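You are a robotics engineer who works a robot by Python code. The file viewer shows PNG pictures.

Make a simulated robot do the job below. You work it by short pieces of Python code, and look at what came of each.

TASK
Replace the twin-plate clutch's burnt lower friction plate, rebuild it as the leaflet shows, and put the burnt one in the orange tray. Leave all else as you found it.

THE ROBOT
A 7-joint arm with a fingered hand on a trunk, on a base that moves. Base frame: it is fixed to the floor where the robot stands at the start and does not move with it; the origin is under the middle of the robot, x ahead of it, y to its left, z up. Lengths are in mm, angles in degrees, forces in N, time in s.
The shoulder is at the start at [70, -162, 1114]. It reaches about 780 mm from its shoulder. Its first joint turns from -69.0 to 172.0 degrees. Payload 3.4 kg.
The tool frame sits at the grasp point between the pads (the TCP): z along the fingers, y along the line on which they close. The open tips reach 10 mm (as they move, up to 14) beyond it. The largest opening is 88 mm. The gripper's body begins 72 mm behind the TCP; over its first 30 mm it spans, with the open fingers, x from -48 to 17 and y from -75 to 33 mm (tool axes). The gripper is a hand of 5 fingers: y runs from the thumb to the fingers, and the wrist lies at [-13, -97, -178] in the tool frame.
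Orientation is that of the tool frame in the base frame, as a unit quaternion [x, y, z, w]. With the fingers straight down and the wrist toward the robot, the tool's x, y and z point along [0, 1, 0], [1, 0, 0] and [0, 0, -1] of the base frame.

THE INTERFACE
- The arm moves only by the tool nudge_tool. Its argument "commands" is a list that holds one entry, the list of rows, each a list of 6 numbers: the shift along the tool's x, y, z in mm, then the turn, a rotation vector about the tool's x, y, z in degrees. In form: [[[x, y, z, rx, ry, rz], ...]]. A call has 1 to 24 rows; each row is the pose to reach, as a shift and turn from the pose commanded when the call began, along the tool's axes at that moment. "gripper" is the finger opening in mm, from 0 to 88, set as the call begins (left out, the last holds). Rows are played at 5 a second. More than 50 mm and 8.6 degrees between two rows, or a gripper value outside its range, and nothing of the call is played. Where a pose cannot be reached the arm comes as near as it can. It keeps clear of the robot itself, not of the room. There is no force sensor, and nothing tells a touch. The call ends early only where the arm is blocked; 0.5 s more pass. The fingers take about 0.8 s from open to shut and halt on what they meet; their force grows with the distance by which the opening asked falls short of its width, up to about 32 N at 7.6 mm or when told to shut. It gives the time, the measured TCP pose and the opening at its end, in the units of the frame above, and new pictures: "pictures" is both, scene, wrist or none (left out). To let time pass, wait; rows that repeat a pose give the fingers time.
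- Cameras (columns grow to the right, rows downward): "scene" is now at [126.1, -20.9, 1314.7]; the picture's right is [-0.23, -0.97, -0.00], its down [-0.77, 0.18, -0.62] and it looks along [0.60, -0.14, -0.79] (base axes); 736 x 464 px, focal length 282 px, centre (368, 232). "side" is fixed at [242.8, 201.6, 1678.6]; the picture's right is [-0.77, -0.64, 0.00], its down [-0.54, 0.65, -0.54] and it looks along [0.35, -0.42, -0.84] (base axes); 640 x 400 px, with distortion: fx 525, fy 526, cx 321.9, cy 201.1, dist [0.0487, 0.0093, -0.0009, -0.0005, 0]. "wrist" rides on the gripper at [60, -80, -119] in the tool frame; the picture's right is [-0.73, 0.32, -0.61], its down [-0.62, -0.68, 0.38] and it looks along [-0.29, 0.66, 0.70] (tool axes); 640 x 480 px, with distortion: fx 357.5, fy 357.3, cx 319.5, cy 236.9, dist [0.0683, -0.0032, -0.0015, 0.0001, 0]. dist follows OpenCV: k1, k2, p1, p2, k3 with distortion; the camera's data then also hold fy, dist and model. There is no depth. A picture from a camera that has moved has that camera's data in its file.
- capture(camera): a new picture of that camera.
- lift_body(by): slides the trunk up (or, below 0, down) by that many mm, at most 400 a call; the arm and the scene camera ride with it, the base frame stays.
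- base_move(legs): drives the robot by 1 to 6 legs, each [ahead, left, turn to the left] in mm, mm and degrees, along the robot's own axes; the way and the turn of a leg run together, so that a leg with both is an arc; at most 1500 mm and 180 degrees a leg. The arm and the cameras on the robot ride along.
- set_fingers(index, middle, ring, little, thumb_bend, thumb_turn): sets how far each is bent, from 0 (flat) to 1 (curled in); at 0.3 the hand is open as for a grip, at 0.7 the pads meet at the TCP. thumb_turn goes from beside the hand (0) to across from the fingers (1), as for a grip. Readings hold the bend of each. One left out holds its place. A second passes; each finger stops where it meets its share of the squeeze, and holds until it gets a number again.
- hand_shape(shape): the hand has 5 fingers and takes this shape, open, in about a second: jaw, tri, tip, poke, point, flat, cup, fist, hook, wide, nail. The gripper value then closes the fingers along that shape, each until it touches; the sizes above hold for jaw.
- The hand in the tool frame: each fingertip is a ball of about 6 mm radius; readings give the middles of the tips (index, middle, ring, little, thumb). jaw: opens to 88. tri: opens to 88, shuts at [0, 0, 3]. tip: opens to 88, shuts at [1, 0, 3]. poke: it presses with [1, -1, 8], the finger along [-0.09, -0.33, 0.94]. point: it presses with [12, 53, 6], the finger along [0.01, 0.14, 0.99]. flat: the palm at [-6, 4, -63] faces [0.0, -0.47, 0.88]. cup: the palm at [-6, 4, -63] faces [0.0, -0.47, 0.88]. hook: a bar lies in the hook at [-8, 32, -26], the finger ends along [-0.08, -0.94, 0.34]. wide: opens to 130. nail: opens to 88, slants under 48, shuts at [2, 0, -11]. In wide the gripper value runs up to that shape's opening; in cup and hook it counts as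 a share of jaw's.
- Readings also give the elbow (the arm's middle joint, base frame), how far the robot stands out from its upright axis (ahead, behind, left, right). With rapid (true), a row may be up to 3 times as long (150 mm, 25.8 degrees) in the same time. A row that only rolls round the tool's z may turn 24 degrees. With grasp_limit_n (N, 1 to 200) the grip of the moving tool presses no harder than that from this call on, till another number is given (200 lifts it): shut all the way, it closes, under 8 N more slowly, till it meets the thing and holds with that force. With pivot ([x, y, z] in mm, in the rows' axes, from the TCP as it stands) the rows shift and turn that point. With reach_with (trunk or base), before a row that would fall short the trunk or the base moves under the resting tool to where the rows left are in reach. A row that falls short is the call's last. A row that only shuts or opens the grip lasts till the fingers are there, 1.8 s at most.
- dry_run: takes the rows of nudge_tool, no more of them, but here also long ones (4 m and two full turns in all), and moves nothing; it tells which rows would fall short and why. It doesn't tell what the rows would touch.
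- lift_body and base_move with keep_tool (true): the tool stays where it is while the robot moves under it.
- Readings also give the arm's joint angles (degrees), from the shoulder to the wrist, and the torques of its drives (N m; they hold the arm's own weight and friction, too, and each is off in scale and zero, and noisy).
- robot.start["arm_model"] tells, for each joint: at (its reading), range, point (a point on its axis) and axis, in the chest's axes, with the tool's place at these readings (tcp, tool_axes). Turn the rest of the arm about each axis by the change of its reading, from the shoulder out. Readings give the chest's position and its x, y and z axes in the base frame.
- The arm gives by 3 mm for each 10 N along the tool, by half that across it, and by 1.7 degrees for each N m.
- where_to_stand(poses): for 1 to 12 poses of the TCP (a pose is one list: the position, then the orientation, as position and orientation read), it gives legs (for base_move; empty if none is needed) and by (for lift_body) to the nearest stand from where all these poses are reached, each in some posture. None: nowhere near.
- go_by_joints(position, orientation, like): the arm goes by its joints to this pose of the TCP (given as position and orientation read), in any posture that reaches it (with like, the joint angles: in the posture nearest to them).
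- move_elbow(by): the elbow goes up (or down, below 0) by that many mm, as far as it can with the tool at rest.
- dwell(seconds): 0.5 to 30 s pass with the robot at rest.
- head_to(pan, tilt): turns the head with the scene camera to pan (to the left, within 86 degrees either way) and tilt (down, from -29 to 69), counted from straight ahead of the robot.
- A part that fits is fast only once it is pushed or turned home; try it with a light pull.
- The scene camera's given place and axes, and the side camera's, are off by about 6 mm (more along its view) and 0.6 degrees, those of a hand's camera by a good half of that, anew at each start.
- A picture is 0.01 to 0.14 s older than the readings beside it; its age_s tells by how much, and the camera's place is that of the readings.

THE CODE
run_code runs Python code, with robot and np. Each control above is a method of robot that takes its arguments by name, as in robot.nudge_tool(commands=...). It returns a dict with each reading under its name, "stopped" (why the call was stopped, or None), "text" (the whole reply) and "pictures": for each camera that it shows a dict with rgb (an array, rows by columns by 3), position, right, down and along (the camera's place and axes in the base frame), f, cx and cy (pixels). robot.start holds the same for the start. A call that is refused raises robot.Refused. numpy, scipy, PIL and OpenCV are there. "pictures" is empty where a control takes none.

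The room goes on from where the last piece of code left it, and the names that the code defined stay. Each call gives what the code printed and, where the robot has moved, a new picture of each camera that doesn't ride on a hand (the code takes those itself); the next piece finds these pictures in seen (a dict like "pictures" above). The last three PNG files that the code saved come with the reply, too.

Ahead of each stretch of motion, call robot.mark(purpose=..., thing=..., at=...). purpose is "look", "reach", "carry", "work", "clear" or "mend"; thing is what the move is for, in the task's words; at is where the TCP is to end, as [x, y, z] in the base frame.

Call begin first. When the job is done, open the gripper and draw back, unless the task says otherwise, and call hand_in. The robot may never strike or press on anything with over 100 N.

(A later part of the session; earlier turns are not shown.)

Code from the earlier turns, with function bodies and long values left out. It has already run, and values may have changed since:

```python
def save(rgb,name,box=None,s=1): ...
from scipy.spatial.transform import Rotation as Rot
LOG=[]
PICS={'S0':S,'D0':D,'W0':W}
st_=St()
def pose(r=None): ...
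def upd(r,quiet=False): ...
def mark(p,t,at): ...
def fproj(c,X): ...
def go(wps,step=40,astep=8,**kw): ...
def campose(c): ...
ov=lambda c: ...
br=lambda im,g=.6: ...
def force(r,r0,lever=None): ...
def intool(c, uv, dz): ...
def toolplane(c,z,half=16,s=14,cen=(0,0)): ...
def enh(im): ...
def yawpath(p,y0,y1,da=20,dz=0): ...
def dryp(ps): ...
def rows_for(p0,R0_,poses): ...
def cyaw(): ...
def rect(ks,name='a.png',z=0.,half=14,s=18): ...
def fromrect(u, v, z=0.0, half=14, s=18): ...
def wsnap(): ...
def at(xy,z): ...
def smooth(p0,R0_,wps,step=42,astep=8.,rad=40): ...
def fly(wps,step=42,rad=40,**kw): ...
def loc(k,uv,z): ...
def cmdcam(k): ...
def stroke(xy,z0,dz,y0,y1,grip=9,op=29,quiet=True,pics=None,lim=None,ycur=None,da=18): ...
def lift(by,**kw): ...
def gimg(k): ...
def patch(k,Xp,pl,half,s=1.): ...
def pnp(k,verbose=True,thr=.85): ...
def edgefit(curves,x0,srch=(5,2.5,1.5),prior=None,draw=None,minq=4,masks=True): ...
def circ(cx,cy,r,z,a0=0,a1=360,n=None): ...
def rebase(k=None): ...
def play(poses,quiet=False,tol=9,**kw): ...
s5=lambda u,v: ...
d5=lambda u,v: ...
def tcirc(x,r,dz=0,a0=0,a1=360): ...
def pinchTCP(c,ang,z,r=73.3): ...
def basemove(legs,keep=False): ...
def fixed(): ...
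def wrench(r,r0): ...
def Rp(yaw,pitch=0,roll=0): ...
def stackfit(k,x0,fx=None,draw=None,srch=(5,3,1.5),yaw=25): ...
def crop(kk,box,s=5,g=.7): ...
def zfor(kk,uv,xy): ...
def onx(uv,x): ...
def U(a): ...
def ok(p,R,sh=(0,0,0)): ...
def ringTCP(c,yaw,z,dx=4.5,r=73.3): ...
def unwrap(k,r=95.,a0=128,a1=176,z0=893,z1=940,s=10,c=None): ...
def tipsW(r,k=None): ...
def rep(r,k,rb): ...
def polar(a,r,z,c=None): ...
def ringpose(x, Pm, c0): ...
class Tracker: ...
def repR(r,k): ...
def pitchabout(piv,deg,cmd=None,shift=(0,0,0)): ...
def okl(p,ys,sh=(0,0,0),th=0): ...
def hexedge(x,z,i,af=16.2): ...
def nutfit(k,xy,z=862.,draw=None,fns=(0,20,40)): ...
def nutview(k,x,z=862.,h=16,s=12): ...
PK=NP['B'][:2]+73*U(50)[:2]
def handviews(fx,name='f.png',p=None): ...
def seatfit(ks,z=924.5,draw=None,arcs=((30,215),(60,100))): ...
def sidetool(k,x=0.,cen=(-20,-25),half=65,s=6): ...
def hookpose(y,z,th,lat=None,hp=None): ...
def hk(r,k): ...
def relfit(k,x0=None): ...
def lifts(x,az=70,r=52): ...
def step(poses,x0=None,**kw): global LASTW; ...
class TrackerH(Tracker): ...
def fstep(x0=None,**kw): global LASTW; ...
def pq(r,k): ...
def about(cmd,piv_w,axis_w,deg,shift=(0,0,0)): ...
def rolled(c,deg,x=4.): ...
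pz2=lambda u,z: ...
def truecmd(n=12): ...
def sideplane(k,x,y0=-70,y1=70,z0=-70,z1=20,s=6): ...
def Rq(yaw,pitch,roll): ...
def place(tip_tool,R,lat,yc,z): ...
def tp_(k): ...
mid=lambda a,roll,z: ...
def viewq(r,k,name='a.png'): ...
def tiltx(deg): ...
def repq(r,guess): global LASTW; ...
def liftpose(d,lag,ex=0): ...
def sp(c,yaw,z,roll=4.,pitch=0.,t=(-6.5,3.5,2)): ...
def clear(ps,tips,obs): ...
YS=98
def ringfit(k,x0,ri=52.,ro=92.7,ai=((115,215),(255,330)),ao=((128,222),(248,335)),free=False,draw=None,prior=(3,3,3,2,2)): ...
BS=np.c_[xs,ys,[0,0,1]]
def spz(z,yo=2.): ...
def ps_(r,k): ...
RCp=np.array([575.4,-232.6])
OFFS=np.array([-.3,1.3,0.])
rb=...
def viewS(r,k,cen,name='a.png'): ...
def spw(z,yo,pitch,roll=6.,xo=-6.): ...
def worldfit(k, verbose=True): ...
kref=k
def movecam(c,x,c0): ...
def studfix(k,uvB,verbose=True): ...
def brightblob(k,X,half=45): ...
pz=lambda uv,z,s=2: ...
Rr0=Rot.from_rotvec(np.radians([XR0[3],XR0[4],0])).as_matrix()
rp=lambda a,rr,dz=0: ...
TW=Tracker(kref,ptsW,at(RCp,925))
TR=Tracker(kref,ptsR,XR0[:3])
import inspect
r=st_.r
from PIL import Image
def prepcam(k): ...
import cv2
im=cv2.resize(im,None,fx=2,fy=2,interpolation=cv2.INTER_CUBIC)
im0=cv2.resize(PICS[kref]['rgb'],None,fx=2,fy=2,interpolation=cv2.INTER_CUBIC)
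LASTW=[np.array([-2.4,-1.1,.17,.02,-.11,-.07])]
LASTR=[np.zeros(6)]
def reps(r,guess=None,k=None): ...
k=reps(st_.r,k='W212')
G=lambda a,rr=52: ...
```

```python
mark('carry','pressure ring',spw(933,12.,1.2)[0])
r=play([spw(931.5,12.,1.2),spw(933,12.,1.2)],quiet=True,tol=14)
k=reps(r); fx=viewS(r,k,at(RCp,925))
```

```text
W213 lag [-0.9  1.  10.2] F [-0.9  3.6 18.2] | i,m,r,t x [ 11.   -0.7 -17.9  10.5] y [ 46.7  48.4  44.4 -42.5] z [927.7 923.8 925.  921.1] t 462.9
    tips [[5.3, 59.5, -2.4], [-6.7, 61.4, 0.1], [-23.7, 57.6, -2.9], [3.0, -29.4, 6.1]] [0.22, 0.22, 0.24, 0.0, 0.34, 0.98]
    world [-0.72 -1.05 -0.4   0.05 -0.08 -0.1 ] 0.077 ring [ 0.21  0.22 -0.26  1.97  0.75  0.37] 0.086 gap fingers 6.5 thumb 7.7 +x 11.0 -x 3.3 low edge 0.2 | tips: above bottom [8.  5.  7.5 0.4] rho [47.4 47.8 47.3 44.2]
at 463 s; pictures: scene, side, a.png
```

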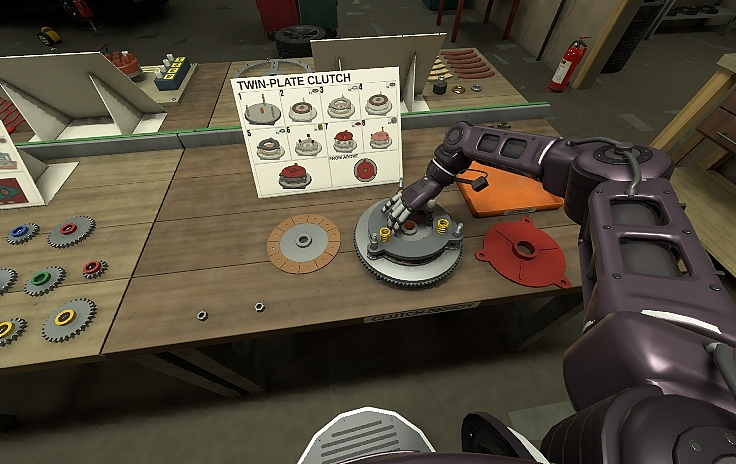

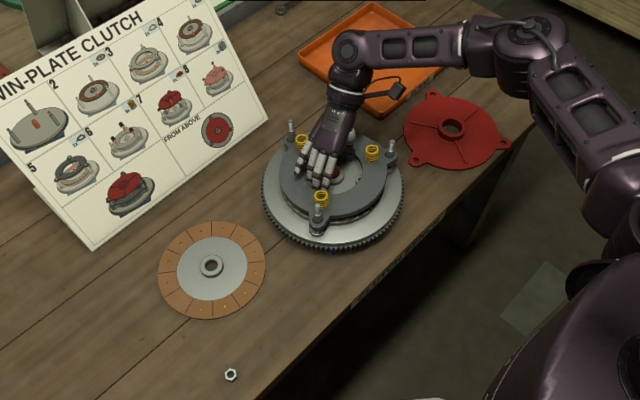

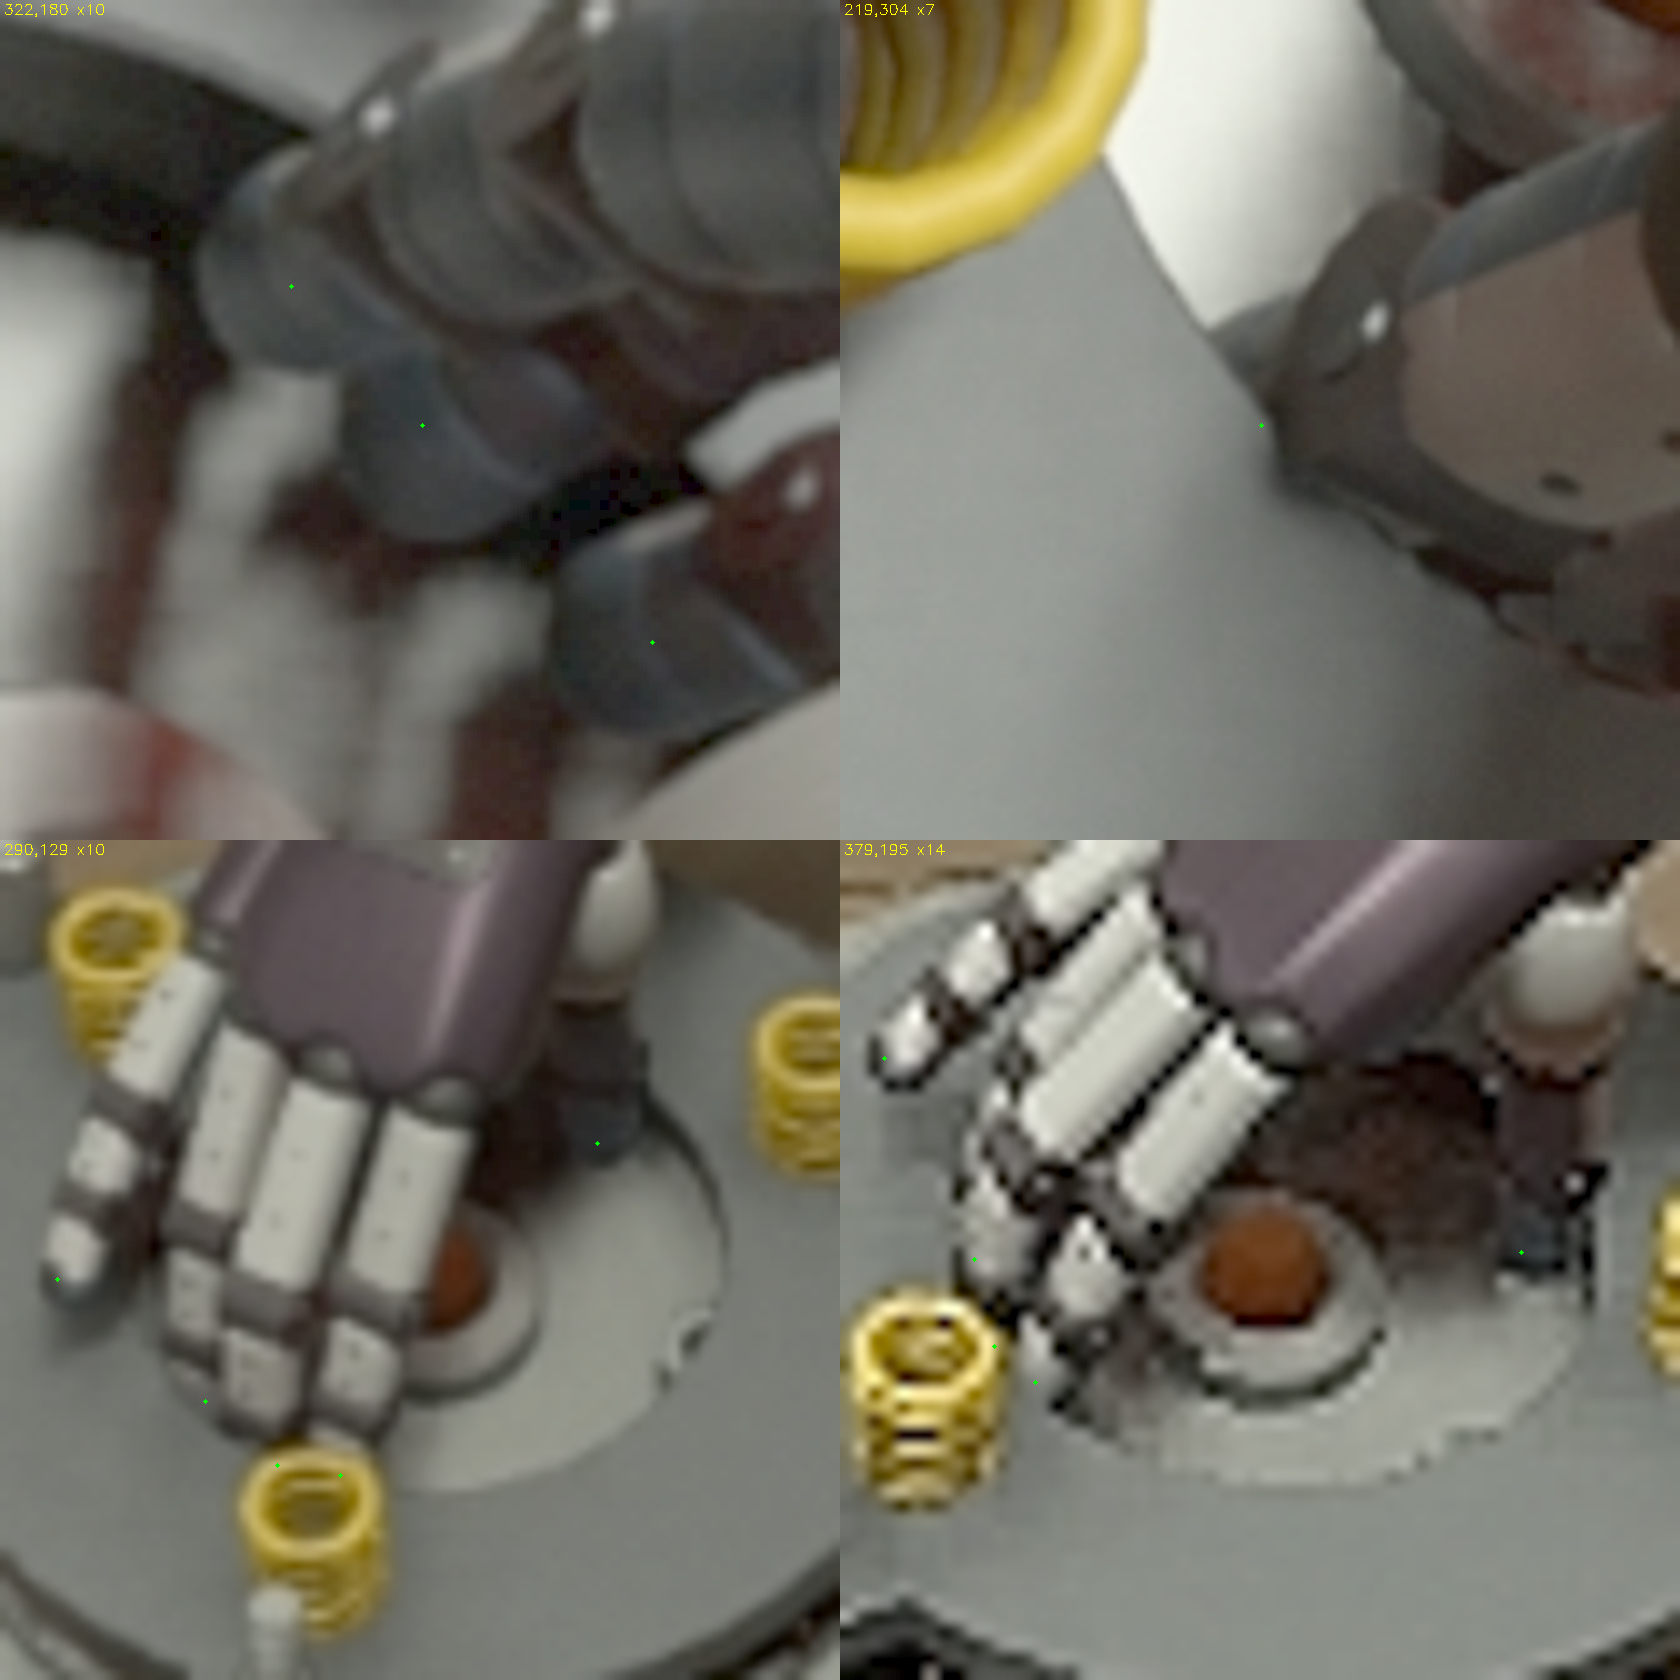

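```python
mark('carry','pressure ring',spw(937,12.,1.2)[0])
r=play([spw(934.3,12.,1.2),spw(935.7,12.,1.2),spw(937,12.,1.2)],quiet=True,tol=16)
k=reps(r); Image.fromarray(PICS[k]['rgb']).resize((1280,960),Image.LANCZOS).save('b.png')
```

```text
W214 lag [-1.1  1.  10.5] F [-0.1  4.  18.5] | i,m,r,t x [ 11.2  -0.4 -18.   10.7] y [ 46.7  48.4  44.6 -42.8] z [931.4 927.5 928.3 925.4] t 463.9
    tips [[5.3, 59.5, -2.4], [-6.7, 61.4, 0.1], [-24.1, 57.8, -2.5], [2.9, -29.9, 5.6]] [0.22, 0.22, 0.24, 0.0, 0.34, 0.99]
    world [-1.24 -1.07  1.48 -0.04 -0.01 -0.02] 0.084 ring [ 0.26  0.3   2.41  0.7  -0.6   0.47] 0.088 gap fingers 7.9 thumb 11.7 +x 12.6 -x 7.0 low edge 3.8 | tips: above bottom [10.4  7.2  8.8  1.1] rho [47.5 47.9 47.5 44.5]
at 464 s; pictures: scene, side, b.png
```

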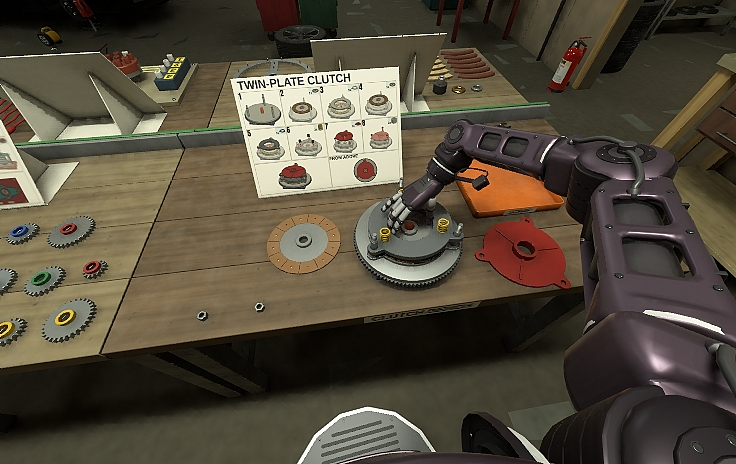

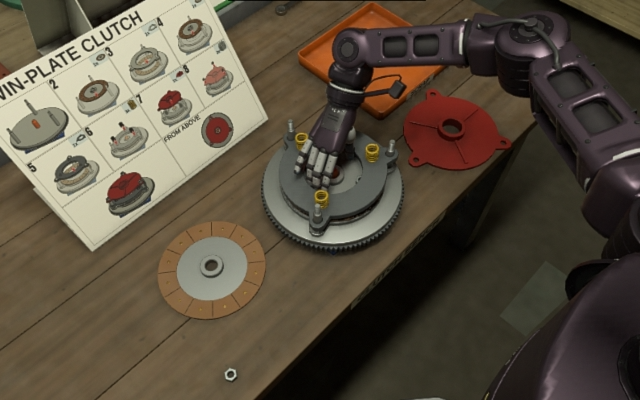

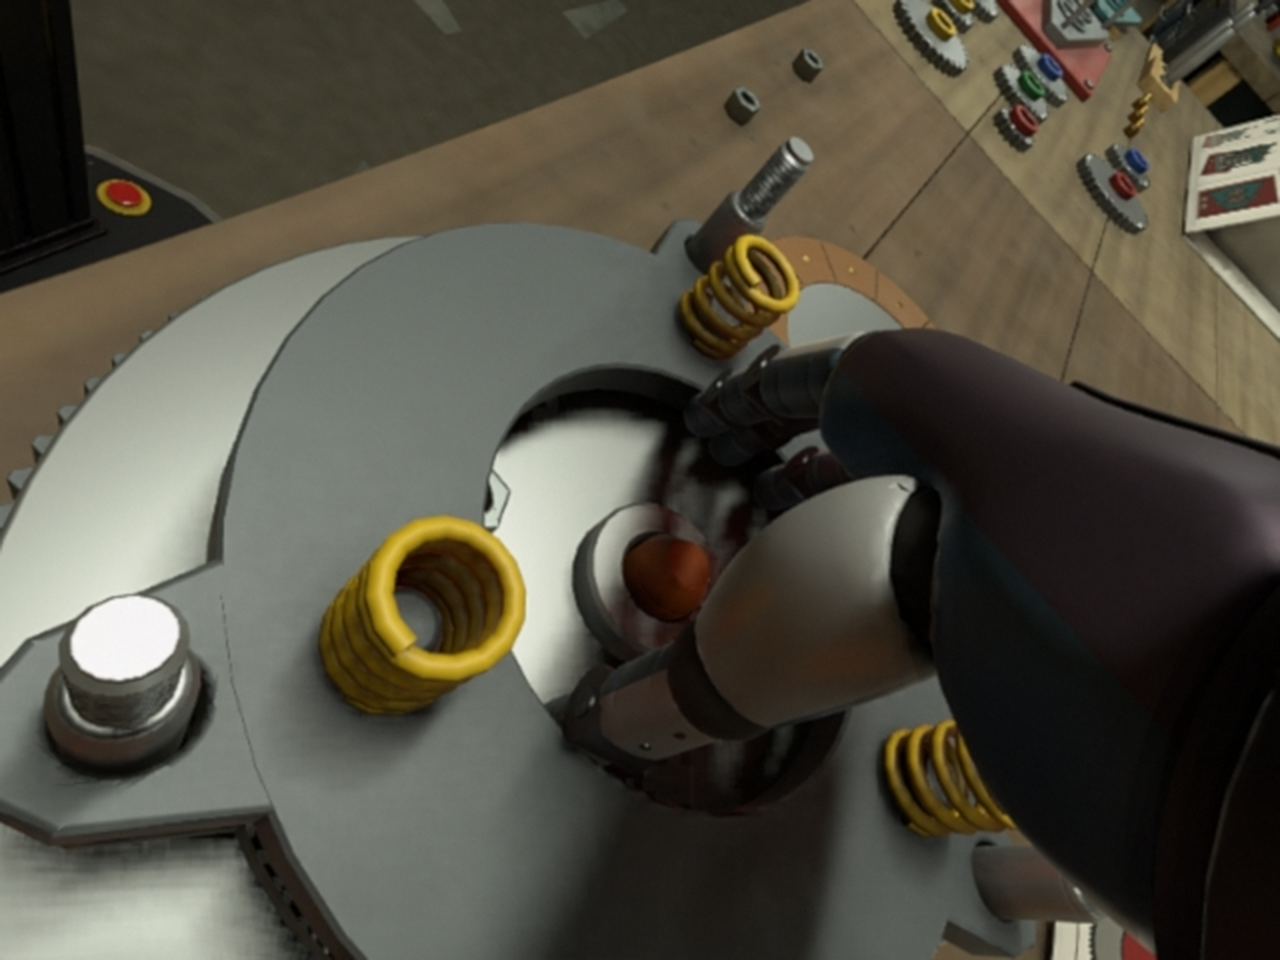

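```python
k=reps(st_.r)
mark('look','pressure ring',st_.cmd[0])
r=upd(robot.dwell(seconds=1.0),True)
k=reps(r); fx=viewS(r,k,at(RCp,925))
```

```text
W215 lag [-1.1  1.  10.5] F [-0.1  4.  18.5] | i,m,r,t x [ 11.2  -0.4 -18.   10.7] y [ 46.7  48.4  44.6 -42.8] z [931.4 927.5 928.3 925.4] t 463.9
    tips [[5.3, 59.5, -2.4], [-6.7, 61.4, 0.1], [-24.1, 57.8, -2.5], [2.9, -29.9, 5.6]] [0.22, 0.22, 0.24, 0.0, 0.34, 0.99]
    world [-1.24 -1.07  1.48 -0.04 -0.01 -0.02] 0.083 ring [ 0.26  0.31  2.42  0.7  -0.6   0.47] 0.088 gap fingers 7.9 thumb 11.7 +x 12.6 -x 7.0 low edge 3.8 | tips: above bottom [10.4  7.2  8.8  1.1] rho [47.5 47.9 47.5 44.5]
W216 lag [-1.1  1.  10.4] F [-3.8  2.9 17.2] | i,m,r,t x [ 11.2  -0.4 -18.   10.7] y [ 46.7  48.4  44.6 -42.9] z [931.5 927.6 928.4 925.5] t 464.9
    tips [[5.3, 59.5, -2.4], [-6.7, 61.4, 0.1], [-24.1, 57.8, -2.5], [2.9, -29.9, 5.6]] [0.22, 0.22, 0.24, 0.0, 0.34, 0.99]
    world [-1.29 -1.06  1.37 -0.04 -0.   -0.03] 0.081 ring [ 0.27  0.25  2.51  0.68 -0.62  0.46] 0.09 gap fingers 7.9 thumb 11.8 +x 12.7 -x 7.1 low edge 3.9 | tips: above bottom [10.5  7.3  8.9  1.1] rho [47.5 47.9 47.5 44.6]
at 465 s; pictures: scene, side, a.png
```

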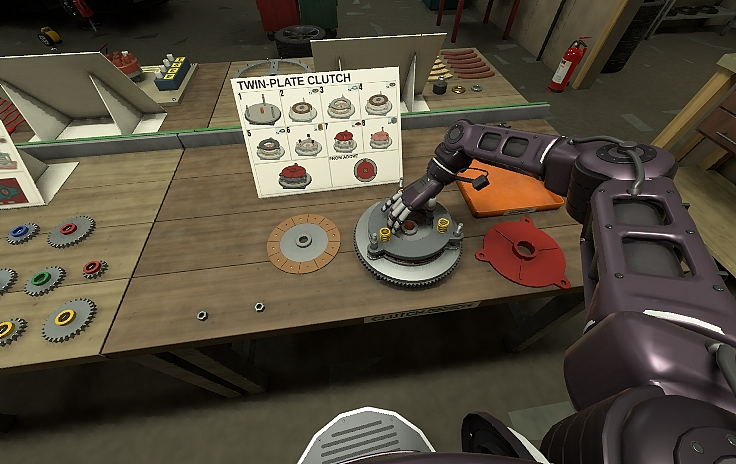

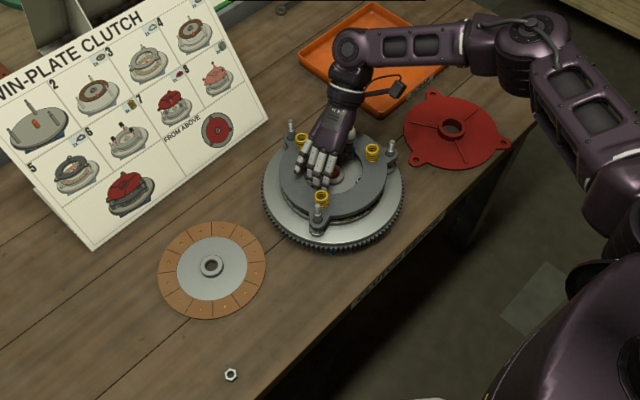

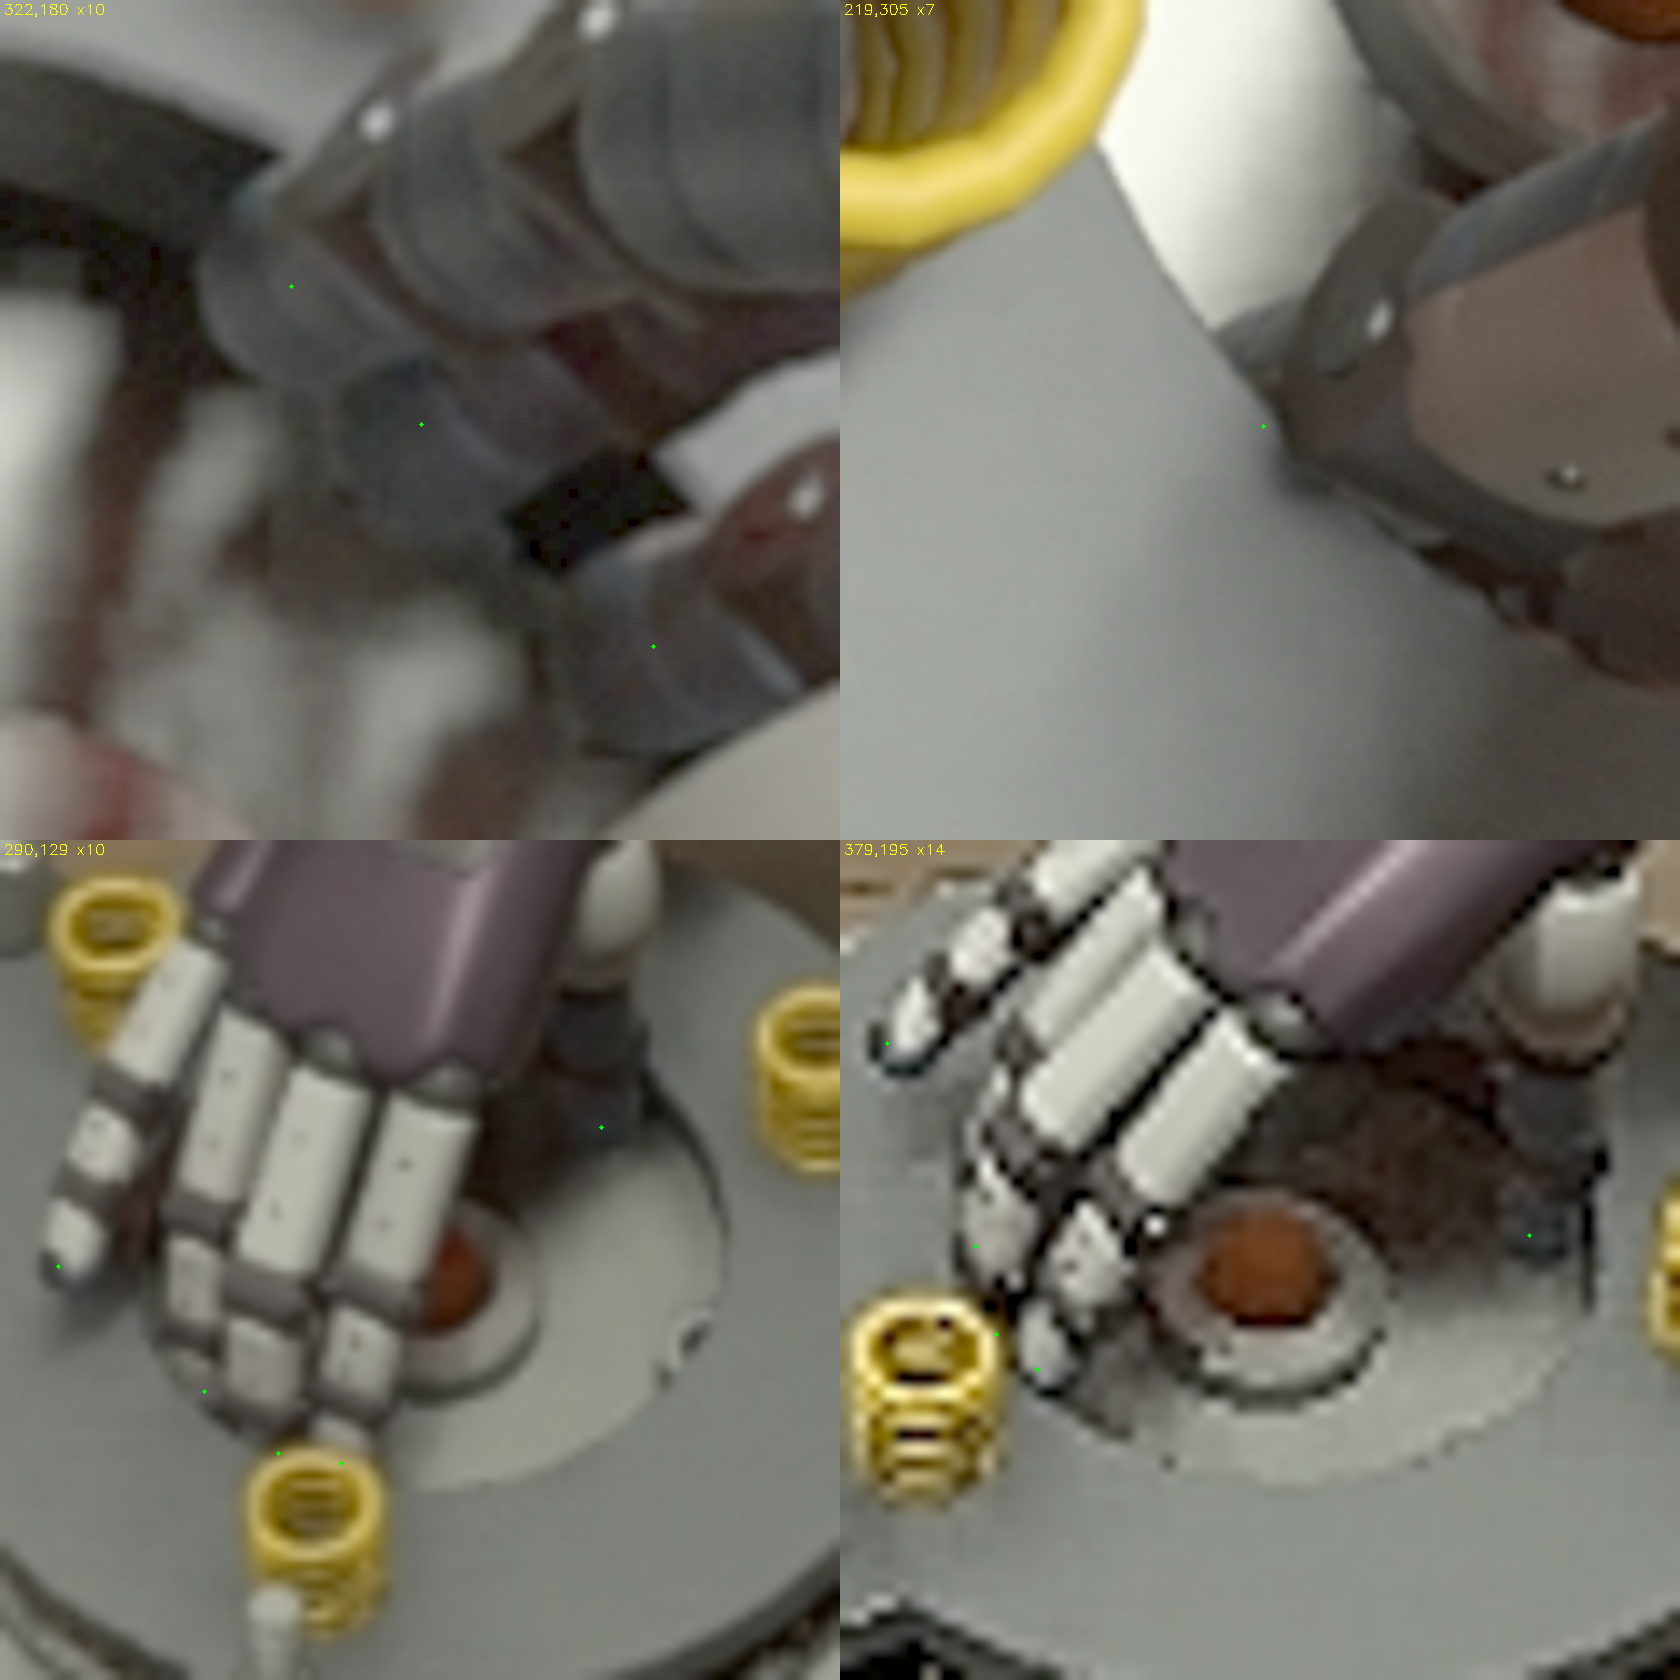

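```python
import linecache
for L in LOG[-14:]:
    p,R=pose(L); F=wrench(L,rb)[0]
    print(round(L['time'],1),np.round((p-at(RCp,0))@BS,1),'F',np.round(F[:3]@BS,1),np.array(L['fingertips'])[[0,1,2,4]].tolist(),L['bend'])
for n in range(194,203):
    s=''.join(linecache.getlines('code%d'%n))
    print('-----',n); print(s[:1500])
```

```text
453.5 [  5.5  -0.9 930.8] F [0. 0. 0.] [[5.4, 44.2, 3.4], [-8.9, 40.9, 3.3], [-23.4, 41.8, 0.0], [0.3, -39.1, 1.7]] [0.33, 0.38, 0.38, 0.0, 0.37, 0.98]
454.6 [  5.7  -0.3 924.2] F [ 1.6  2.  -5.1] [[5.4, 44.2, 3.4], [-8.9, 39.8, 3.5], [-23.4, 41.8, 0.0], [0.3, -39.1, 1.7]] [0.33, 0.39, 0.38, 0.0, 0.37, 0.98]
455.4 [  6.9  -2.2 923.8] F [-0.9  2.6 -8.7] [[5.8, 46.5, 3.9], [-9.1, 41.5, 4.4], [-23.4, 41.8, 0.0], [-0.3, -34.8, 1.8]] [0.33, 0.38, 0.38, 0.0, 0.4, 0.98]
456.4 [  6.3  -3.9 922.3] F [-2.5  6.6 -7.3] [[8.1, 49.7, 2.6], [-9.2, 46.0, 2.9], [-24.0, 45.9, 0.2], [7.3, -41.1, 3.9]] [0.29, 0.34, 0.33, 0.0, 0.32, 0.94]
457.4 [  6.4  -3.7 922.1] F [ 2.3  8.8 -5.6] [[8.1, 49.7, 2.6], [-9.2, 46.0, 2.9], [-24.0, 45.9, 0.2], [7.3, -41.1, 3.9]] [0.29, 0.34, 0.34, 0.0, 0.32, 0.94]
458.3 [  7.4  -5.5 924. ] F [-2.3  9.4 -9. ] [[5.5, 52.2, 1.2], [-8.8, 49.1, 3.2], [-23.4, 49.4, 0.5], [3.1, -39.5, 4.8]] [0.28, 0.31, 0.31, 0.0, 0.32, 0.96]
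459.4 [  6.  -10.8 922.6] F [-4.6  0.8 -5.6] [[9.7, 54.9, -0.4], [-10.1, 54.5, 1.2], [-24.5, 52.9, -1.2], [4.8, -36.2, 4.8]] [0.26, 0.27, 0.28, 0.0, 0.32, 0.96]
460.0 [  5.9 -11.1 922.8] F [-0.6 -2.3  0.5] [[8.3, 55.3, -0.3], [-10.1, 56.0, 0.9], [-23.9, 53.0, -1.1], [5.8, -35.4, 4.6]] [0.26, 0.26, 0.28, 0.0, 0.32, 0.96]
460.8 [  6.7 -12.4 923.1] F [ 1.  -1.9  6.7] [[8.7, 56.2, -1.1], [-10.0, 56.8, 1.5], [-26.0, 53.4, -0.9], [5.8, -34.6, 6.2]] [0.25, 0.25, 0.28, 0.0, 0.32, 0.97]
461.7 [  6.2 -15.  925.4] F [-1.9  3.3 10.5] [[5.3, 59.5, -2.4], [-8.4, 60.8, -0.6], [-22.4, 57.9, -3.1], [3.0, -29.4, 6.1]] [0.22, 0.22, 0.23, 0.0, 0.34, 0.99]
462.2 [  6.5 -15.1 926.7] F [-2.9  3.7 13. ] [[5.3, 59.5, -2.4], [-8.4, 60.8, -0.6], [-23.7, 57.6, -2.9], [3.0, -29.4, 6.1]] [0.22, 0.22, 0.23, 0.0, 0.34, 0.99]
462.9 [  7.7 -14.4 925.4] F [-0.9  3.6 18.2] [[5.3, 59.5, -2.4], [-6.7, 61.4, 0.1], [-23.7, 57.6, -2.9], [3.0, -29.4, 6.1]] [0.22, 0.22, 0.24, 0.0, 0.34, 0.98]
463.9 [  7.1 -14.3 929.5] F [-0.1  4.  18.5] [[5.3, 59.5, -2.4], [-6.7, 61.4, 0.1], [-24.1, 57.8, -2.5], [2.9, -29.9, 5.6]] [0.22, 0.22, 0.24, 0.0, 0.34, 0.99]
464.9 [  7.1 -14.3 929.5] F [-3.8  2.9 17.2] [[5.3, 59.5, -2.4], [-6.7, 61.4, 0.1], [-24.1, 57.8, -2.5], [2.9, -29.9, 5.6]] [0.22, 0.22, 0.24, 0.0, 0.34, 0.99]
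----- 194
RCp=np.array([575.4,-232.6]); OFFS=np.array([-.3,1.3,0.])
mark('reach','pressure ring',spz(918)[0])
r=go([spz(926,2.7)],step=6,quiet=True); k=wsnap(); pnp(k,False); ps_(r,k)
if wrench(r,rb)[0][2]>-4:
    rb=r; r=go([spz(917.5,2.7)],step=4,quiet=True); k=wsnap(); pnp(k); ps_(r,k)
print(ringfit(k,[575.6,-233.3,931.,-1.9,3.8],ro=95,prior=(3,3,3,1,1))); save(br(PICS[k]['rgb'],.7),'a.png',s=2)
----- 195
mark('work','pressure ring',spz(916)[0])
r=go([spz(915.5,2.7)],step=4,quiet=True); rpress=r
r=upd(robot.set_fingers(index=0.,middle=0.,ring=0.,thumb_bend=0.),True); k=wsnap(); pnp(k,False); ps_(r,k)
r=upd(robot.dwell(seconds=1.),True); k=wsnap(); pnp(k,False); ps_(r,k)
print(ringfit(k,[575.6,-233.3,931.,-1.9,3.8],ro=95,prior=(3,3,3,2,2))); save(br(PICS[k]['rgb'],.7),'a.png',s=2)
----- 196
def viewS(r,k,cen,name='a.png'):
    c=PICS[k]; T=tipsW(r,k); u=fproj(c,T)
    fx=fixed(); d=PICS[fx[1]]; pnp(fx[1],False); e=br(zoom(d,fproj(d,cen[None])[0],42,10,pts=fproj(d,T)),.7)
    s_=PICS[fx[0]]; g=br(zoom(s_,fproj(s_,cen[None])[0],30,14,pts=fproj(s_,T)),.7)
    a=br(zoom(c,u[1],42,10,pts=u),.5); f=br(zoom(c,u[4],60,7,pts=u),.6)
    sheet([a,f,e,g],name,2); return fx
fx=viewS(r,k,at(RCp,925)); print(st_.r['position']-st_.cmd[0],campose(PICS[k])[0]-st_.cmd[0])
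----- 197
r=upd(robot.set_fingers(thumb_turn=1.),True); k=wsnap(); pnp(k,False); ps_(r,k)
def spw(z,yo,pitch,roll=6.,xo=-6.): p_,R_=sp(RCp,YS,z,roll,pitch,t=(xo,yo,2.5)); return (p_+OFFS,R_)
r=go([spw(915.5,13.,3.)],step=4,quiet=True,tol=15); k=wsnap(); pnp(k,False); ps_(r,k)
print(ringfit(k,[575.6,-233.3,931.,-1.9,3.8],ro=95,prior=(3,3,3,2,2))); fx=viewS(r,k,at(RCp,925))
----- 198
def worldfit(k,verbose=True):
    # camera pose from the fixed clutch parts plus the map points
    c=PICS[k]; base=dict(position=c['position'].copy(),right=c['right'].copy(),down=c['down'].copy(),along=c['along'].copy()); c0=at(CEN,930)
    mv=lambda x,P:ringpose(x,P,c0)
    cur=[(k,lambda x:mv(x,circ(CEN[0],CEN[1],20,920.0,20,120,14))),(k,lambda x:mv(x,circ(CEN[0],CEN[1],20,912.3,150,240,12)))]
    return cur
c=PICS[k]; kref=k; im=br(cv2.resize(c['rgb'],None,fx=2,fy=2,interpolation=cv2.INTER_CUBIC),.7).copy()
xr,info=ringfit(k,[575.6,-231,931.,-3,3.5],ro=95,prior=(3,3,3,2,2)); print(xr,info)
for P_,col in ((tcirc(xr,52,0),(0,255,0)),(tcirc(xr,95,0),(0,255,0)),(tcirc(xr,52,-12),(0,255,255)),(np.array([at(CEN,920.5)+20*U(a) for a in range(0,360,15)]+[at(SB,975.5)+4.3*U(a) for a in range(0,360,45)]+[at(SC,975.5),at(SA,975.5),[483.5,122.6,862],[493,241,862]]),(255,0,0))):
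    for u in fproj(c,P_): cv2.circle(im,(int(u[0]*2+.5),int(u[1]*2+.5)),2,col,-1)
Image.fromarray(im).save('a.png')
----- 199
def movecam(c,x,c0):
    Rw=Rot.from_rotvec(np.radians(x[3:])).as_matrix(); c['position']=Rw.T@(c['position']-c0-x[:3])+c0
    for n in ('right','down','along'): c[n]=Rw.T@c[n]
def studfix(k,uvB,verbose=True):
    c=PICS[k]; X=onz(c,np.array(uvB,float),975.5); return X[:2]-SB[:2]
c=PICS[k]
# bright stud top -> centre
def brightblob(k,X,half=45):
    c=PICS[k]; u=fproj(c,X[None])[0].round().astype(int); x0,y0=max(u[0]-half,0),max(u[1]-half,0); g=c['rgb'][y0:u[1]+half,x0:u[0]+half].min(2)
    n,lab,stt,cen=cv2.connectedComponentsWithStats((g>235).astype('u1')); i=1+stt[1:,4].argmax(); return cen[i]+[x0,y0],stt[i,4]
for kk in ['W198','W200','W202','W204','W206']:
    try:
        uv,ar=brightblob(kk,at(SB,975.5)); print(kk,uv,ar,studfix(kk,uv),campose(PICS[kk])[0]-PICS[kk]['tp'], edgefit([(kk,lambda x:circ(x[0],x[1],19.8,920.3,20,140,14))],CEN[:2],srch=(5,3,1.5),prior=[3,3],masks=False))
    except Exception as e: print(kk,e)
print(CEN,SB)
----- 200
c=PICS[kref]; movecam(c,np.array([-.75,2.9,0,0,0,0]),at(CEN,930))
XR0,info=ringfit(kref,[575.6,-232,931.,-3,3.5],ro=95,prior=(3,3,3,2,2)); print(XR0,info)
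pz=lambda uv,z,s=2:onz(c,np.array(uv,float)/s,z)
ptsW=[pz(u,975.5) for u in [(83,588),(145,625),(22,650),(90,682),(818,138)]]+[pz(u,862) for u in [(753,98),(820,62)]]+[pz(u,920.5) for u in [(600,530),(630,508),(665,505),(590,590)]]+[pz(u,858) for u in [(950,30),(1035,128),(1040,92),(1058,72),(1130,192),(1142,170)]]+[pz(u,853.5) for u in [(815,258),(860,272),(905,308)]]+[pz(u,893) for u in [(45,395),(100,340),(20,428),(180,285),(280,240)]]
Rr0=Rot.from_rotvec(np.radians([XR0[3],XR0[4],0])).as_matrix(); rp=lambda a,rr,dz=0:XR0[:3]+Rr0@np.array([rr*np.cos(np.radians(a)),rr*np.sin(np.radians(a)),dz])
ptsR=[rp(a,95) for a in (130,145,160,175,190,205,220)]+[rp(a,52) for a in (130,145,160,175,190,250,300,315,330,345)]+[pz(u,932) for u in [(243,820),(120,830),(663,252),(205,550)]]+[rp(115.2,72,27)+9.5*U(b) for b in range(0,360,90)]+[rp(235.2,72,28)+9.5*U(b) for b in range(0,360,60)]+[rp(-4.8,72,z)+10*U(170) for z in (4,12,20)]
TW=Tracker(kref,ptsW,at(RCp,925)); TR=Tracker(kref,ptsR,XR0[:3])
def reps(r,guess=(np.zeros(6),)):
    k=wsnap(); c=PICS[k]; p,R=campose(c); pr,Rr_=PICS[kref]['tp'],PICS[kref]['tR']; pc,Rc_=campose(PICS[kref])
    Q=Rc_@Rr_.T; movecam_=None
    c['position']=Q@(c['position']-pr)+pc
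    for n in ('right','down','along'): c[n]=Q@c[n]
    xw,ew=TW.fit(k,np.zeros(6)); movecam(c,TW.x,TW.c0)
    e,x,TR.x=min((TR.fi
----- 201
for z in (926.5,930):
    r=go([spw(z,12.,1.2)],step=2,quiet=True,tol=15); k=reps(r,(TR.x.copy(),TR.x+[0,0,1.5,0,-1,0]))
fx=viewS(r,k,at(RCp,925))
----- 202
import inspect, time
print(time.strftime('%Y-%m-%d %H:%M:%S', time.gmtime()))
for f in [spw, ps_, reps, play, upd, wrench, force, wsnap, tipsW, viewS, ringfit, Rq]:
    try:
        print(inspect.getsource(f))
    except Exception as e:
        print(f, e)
at 465 s; pictures: none, as the robot has not moved
```

```python
def spy(c,yaw,z,pitch,roll,xo=-2.5,yo=14.): p_,R_=sp(c,yaw,z,roll,pitch,t=(xo,yo,2.5)); return (p_+OFFS,R_)
ps=[spy(RCp,118,915,4.5,6),spy(RCp,118,960,4.5,2),spy(RCp,118,1005,4.5,2),spy((RCp+PK[:2])/2,102,1005,4.5,2),spy(PK[:2],85,990,4.5,4),spy(PK[:2],85,855,4.5,6)]
print(dryp(ps))
```

```text
every row is in reach
fingertips at the last pose, as now bent (base frame): [[526.0, 227.0, 859.0], [538.0, 226.0, 855.0], [555.0, 222.0, 855.0], [579.0, 228.0, 882.0], [520.0, 136.0, 857.0]]
at 465 s; pictures: scene, side
```

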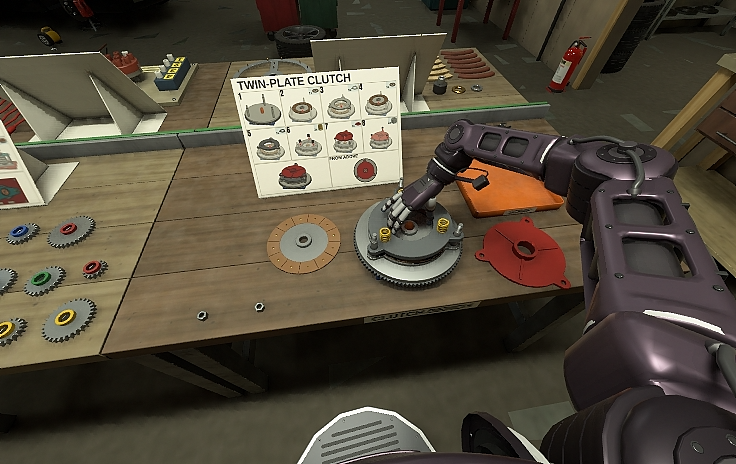

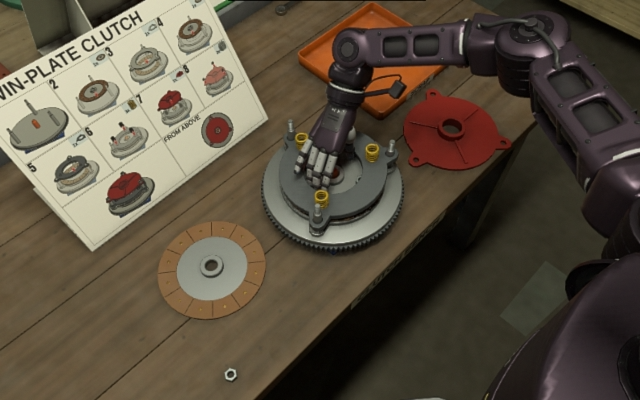

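```python
mark('mend','pressure ring',spw(923.5,13,0.)[0])
r=go([spw(923.5,13.,0.)],step=3.5,quiet=True,tol=15); k=reps(r,guess=[np.array([.2,.2,-.6,2.1,1,.3]),np.zeros(6)])
r=upd(robot.set_fingers(index=.28,middle=.28,ring=.28,thumb_bend=.52,thumb_turn=1.),True); k=reps(r)
Image.fromarray(PICS[k]['rgb']).resize((1280,960),Image.LANCZOS).save('b.png')
```

```text
W217 lag [-0.8 -0.3 -0.1] F [-5.1  4.1 -2.2] | i,m,r,t x [ 11.   -0.9 -18.5  10.4] y [ 47.   48.9  44.8 -42.6] z [930.2 926.9 926.5 921.5] t 466.1
    tips [[5.7, 59.6, -3.0], [-6.5, 61.8, -1.0], [-24.1, 57.8, -2.5], [2.9, -29.9, 5.6]] [0.22, 0.22, 0.24, 0.0, 0.34, 0.99]
    world [-0.57  0.29  0.39  0.04 -0.08 -0.06] 0.082 ring [ 0.29  0.26 -0.77  1.61  0.92  0.28] 0.086 gap fingers 5.7 thumb 7.5 +x 10.7 -x 2.6 low edge -0.7 | tips: above bottom [11.3  8.9  9.8  1. ] rho [47.7 48.3 47.7 44.3]
W218 lag [ 0.6 -3.   0.4] F [ 1.4 -1.1 -0.5] | i,m,r,t x [ 11.   -5.8 -17.8   3.6] y [ 40.8  37.2  39.4 -35.2] z [926.1 920.4 922.4 928.1] t 467.3
    tips [[5.7, 50.8, 1.1], [-11.6, 47.1, 4.9], [-23.3, 49.3, 1.6], [-1.1, -25.2, -2.2]] [0.29, 0.32, 0.32, 0.0, 0.5, 1.0]
    world [-0.52  0.58  0.39 -0.01 -0.12  0.01] 0.081 ring [ 0.32  0.04 -0.72  1.86  1.07  0.3 ] 0.099 gap fingers 6.0 thumb 7.3 +x 10.8 -x 2.5 low edge -0.8 | tips: above bottom [6.8 2.4 5.4 8.4] rho [41.9 37.3 42.9 35.9]
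at 467 s; pictures: scene, side, b.png
```

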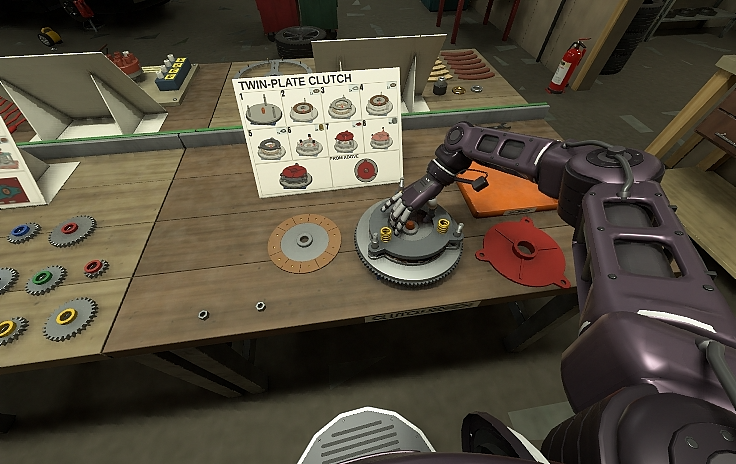

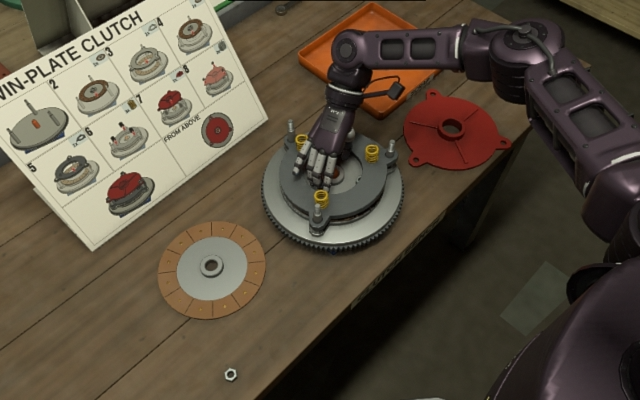

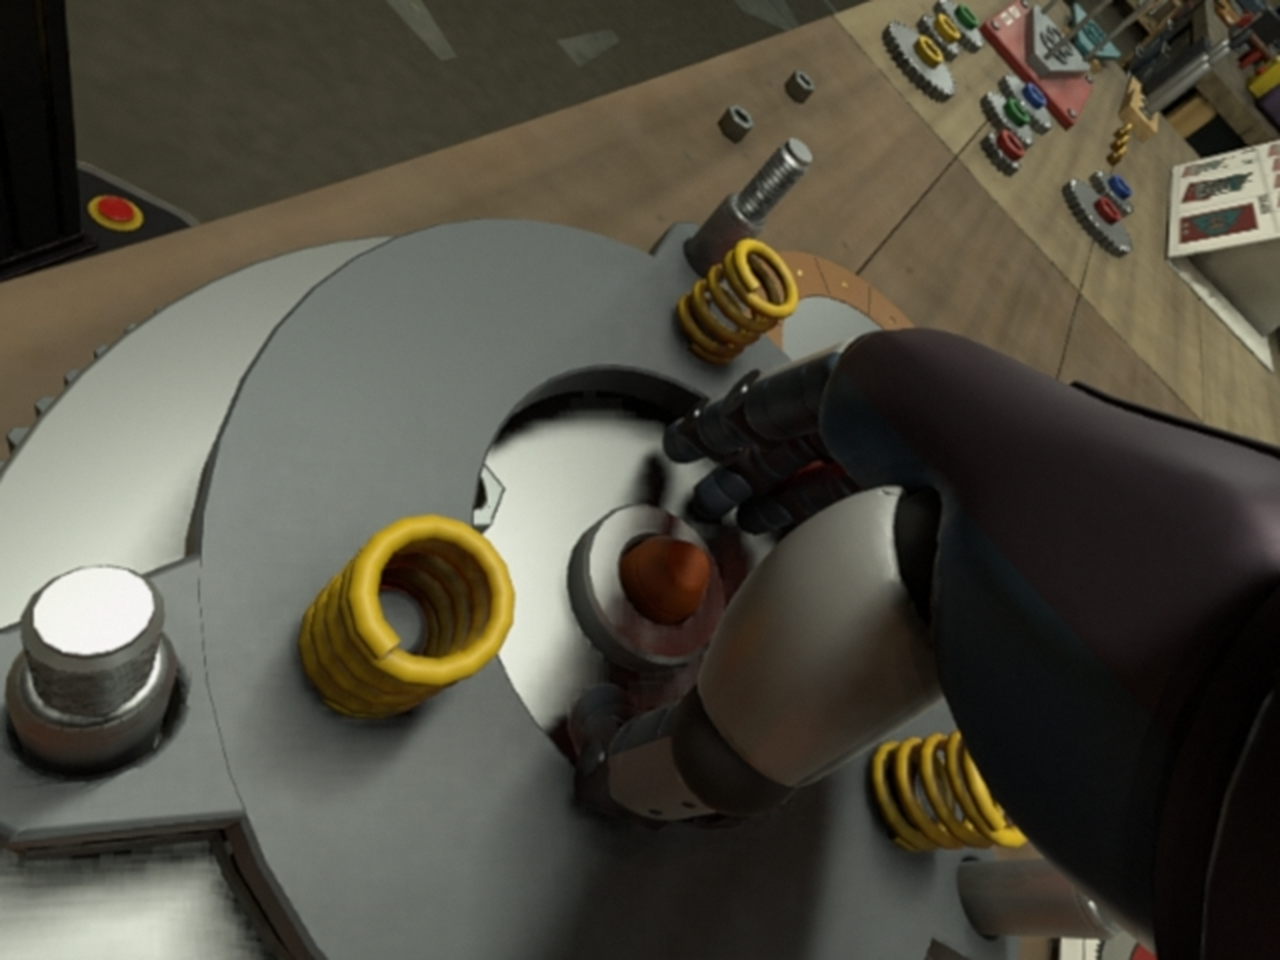

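```python
YS=118.; xs=U(YS+90); ys=U(YS); BS=np.c_[xs,ys,[0,0,1]]
def spt(c,yaw,zt,pitch,roll,xo=-2.5,yo=14.):
    # zt: TCP height; ring axis passes through tool point (xo,yo,2.5)
    p_,R_=sp(c,yaw,0,roll,pitch,t=(xo,yo,2.5)); p_=p_+OFFS; p_[2]=zt; return (p_,R_)
print(st_.cmd[0])
mark('mend','pressure ring',spt(RCp,118,929,3.8,5)[0])
r=go([spt(RCp,118,929,3.8,5,yo=13)],step=4,astep=6,quiet=True,tol=12)
k=wsnap(); pnp(k); ps_(r,k); rb2=r
Image.fromarray(PICS[k]['rgb']).resize((1280,960),Image.LANCZOS).save('b.png')
```

```text
[ 571.26 -244.97  926.61]
W219 n 5 med 0.30 sg [0.6  0.59 0.67] tcp [ 579.35 -245.25  928.7 ] -cmd [ 0.25 -1.59 -0.3 ] rot [ 0.26 -0.11  0.22]
W219 lag [-0.2  0.2  0.3] F [-7.8 -5.9 -1.4] | i,m,r,t x [  8.4  -8.5 -19.9   1.2] y [ 37.7  33.7  34.7 -31.9] z [924.9 919.9 923.6 936.1] t 468.8
    tips [[5.7, 50.8, 1.1], [-11.6, 47.1, 4.9], [-22.6, 47.9, 0.2], [-0.7, -19.3, -6.3]] [0.29, 0.33, 0.32, 0.0, 0.47, 1.0]
at 469 s; pictures: scene, side, b.png
```

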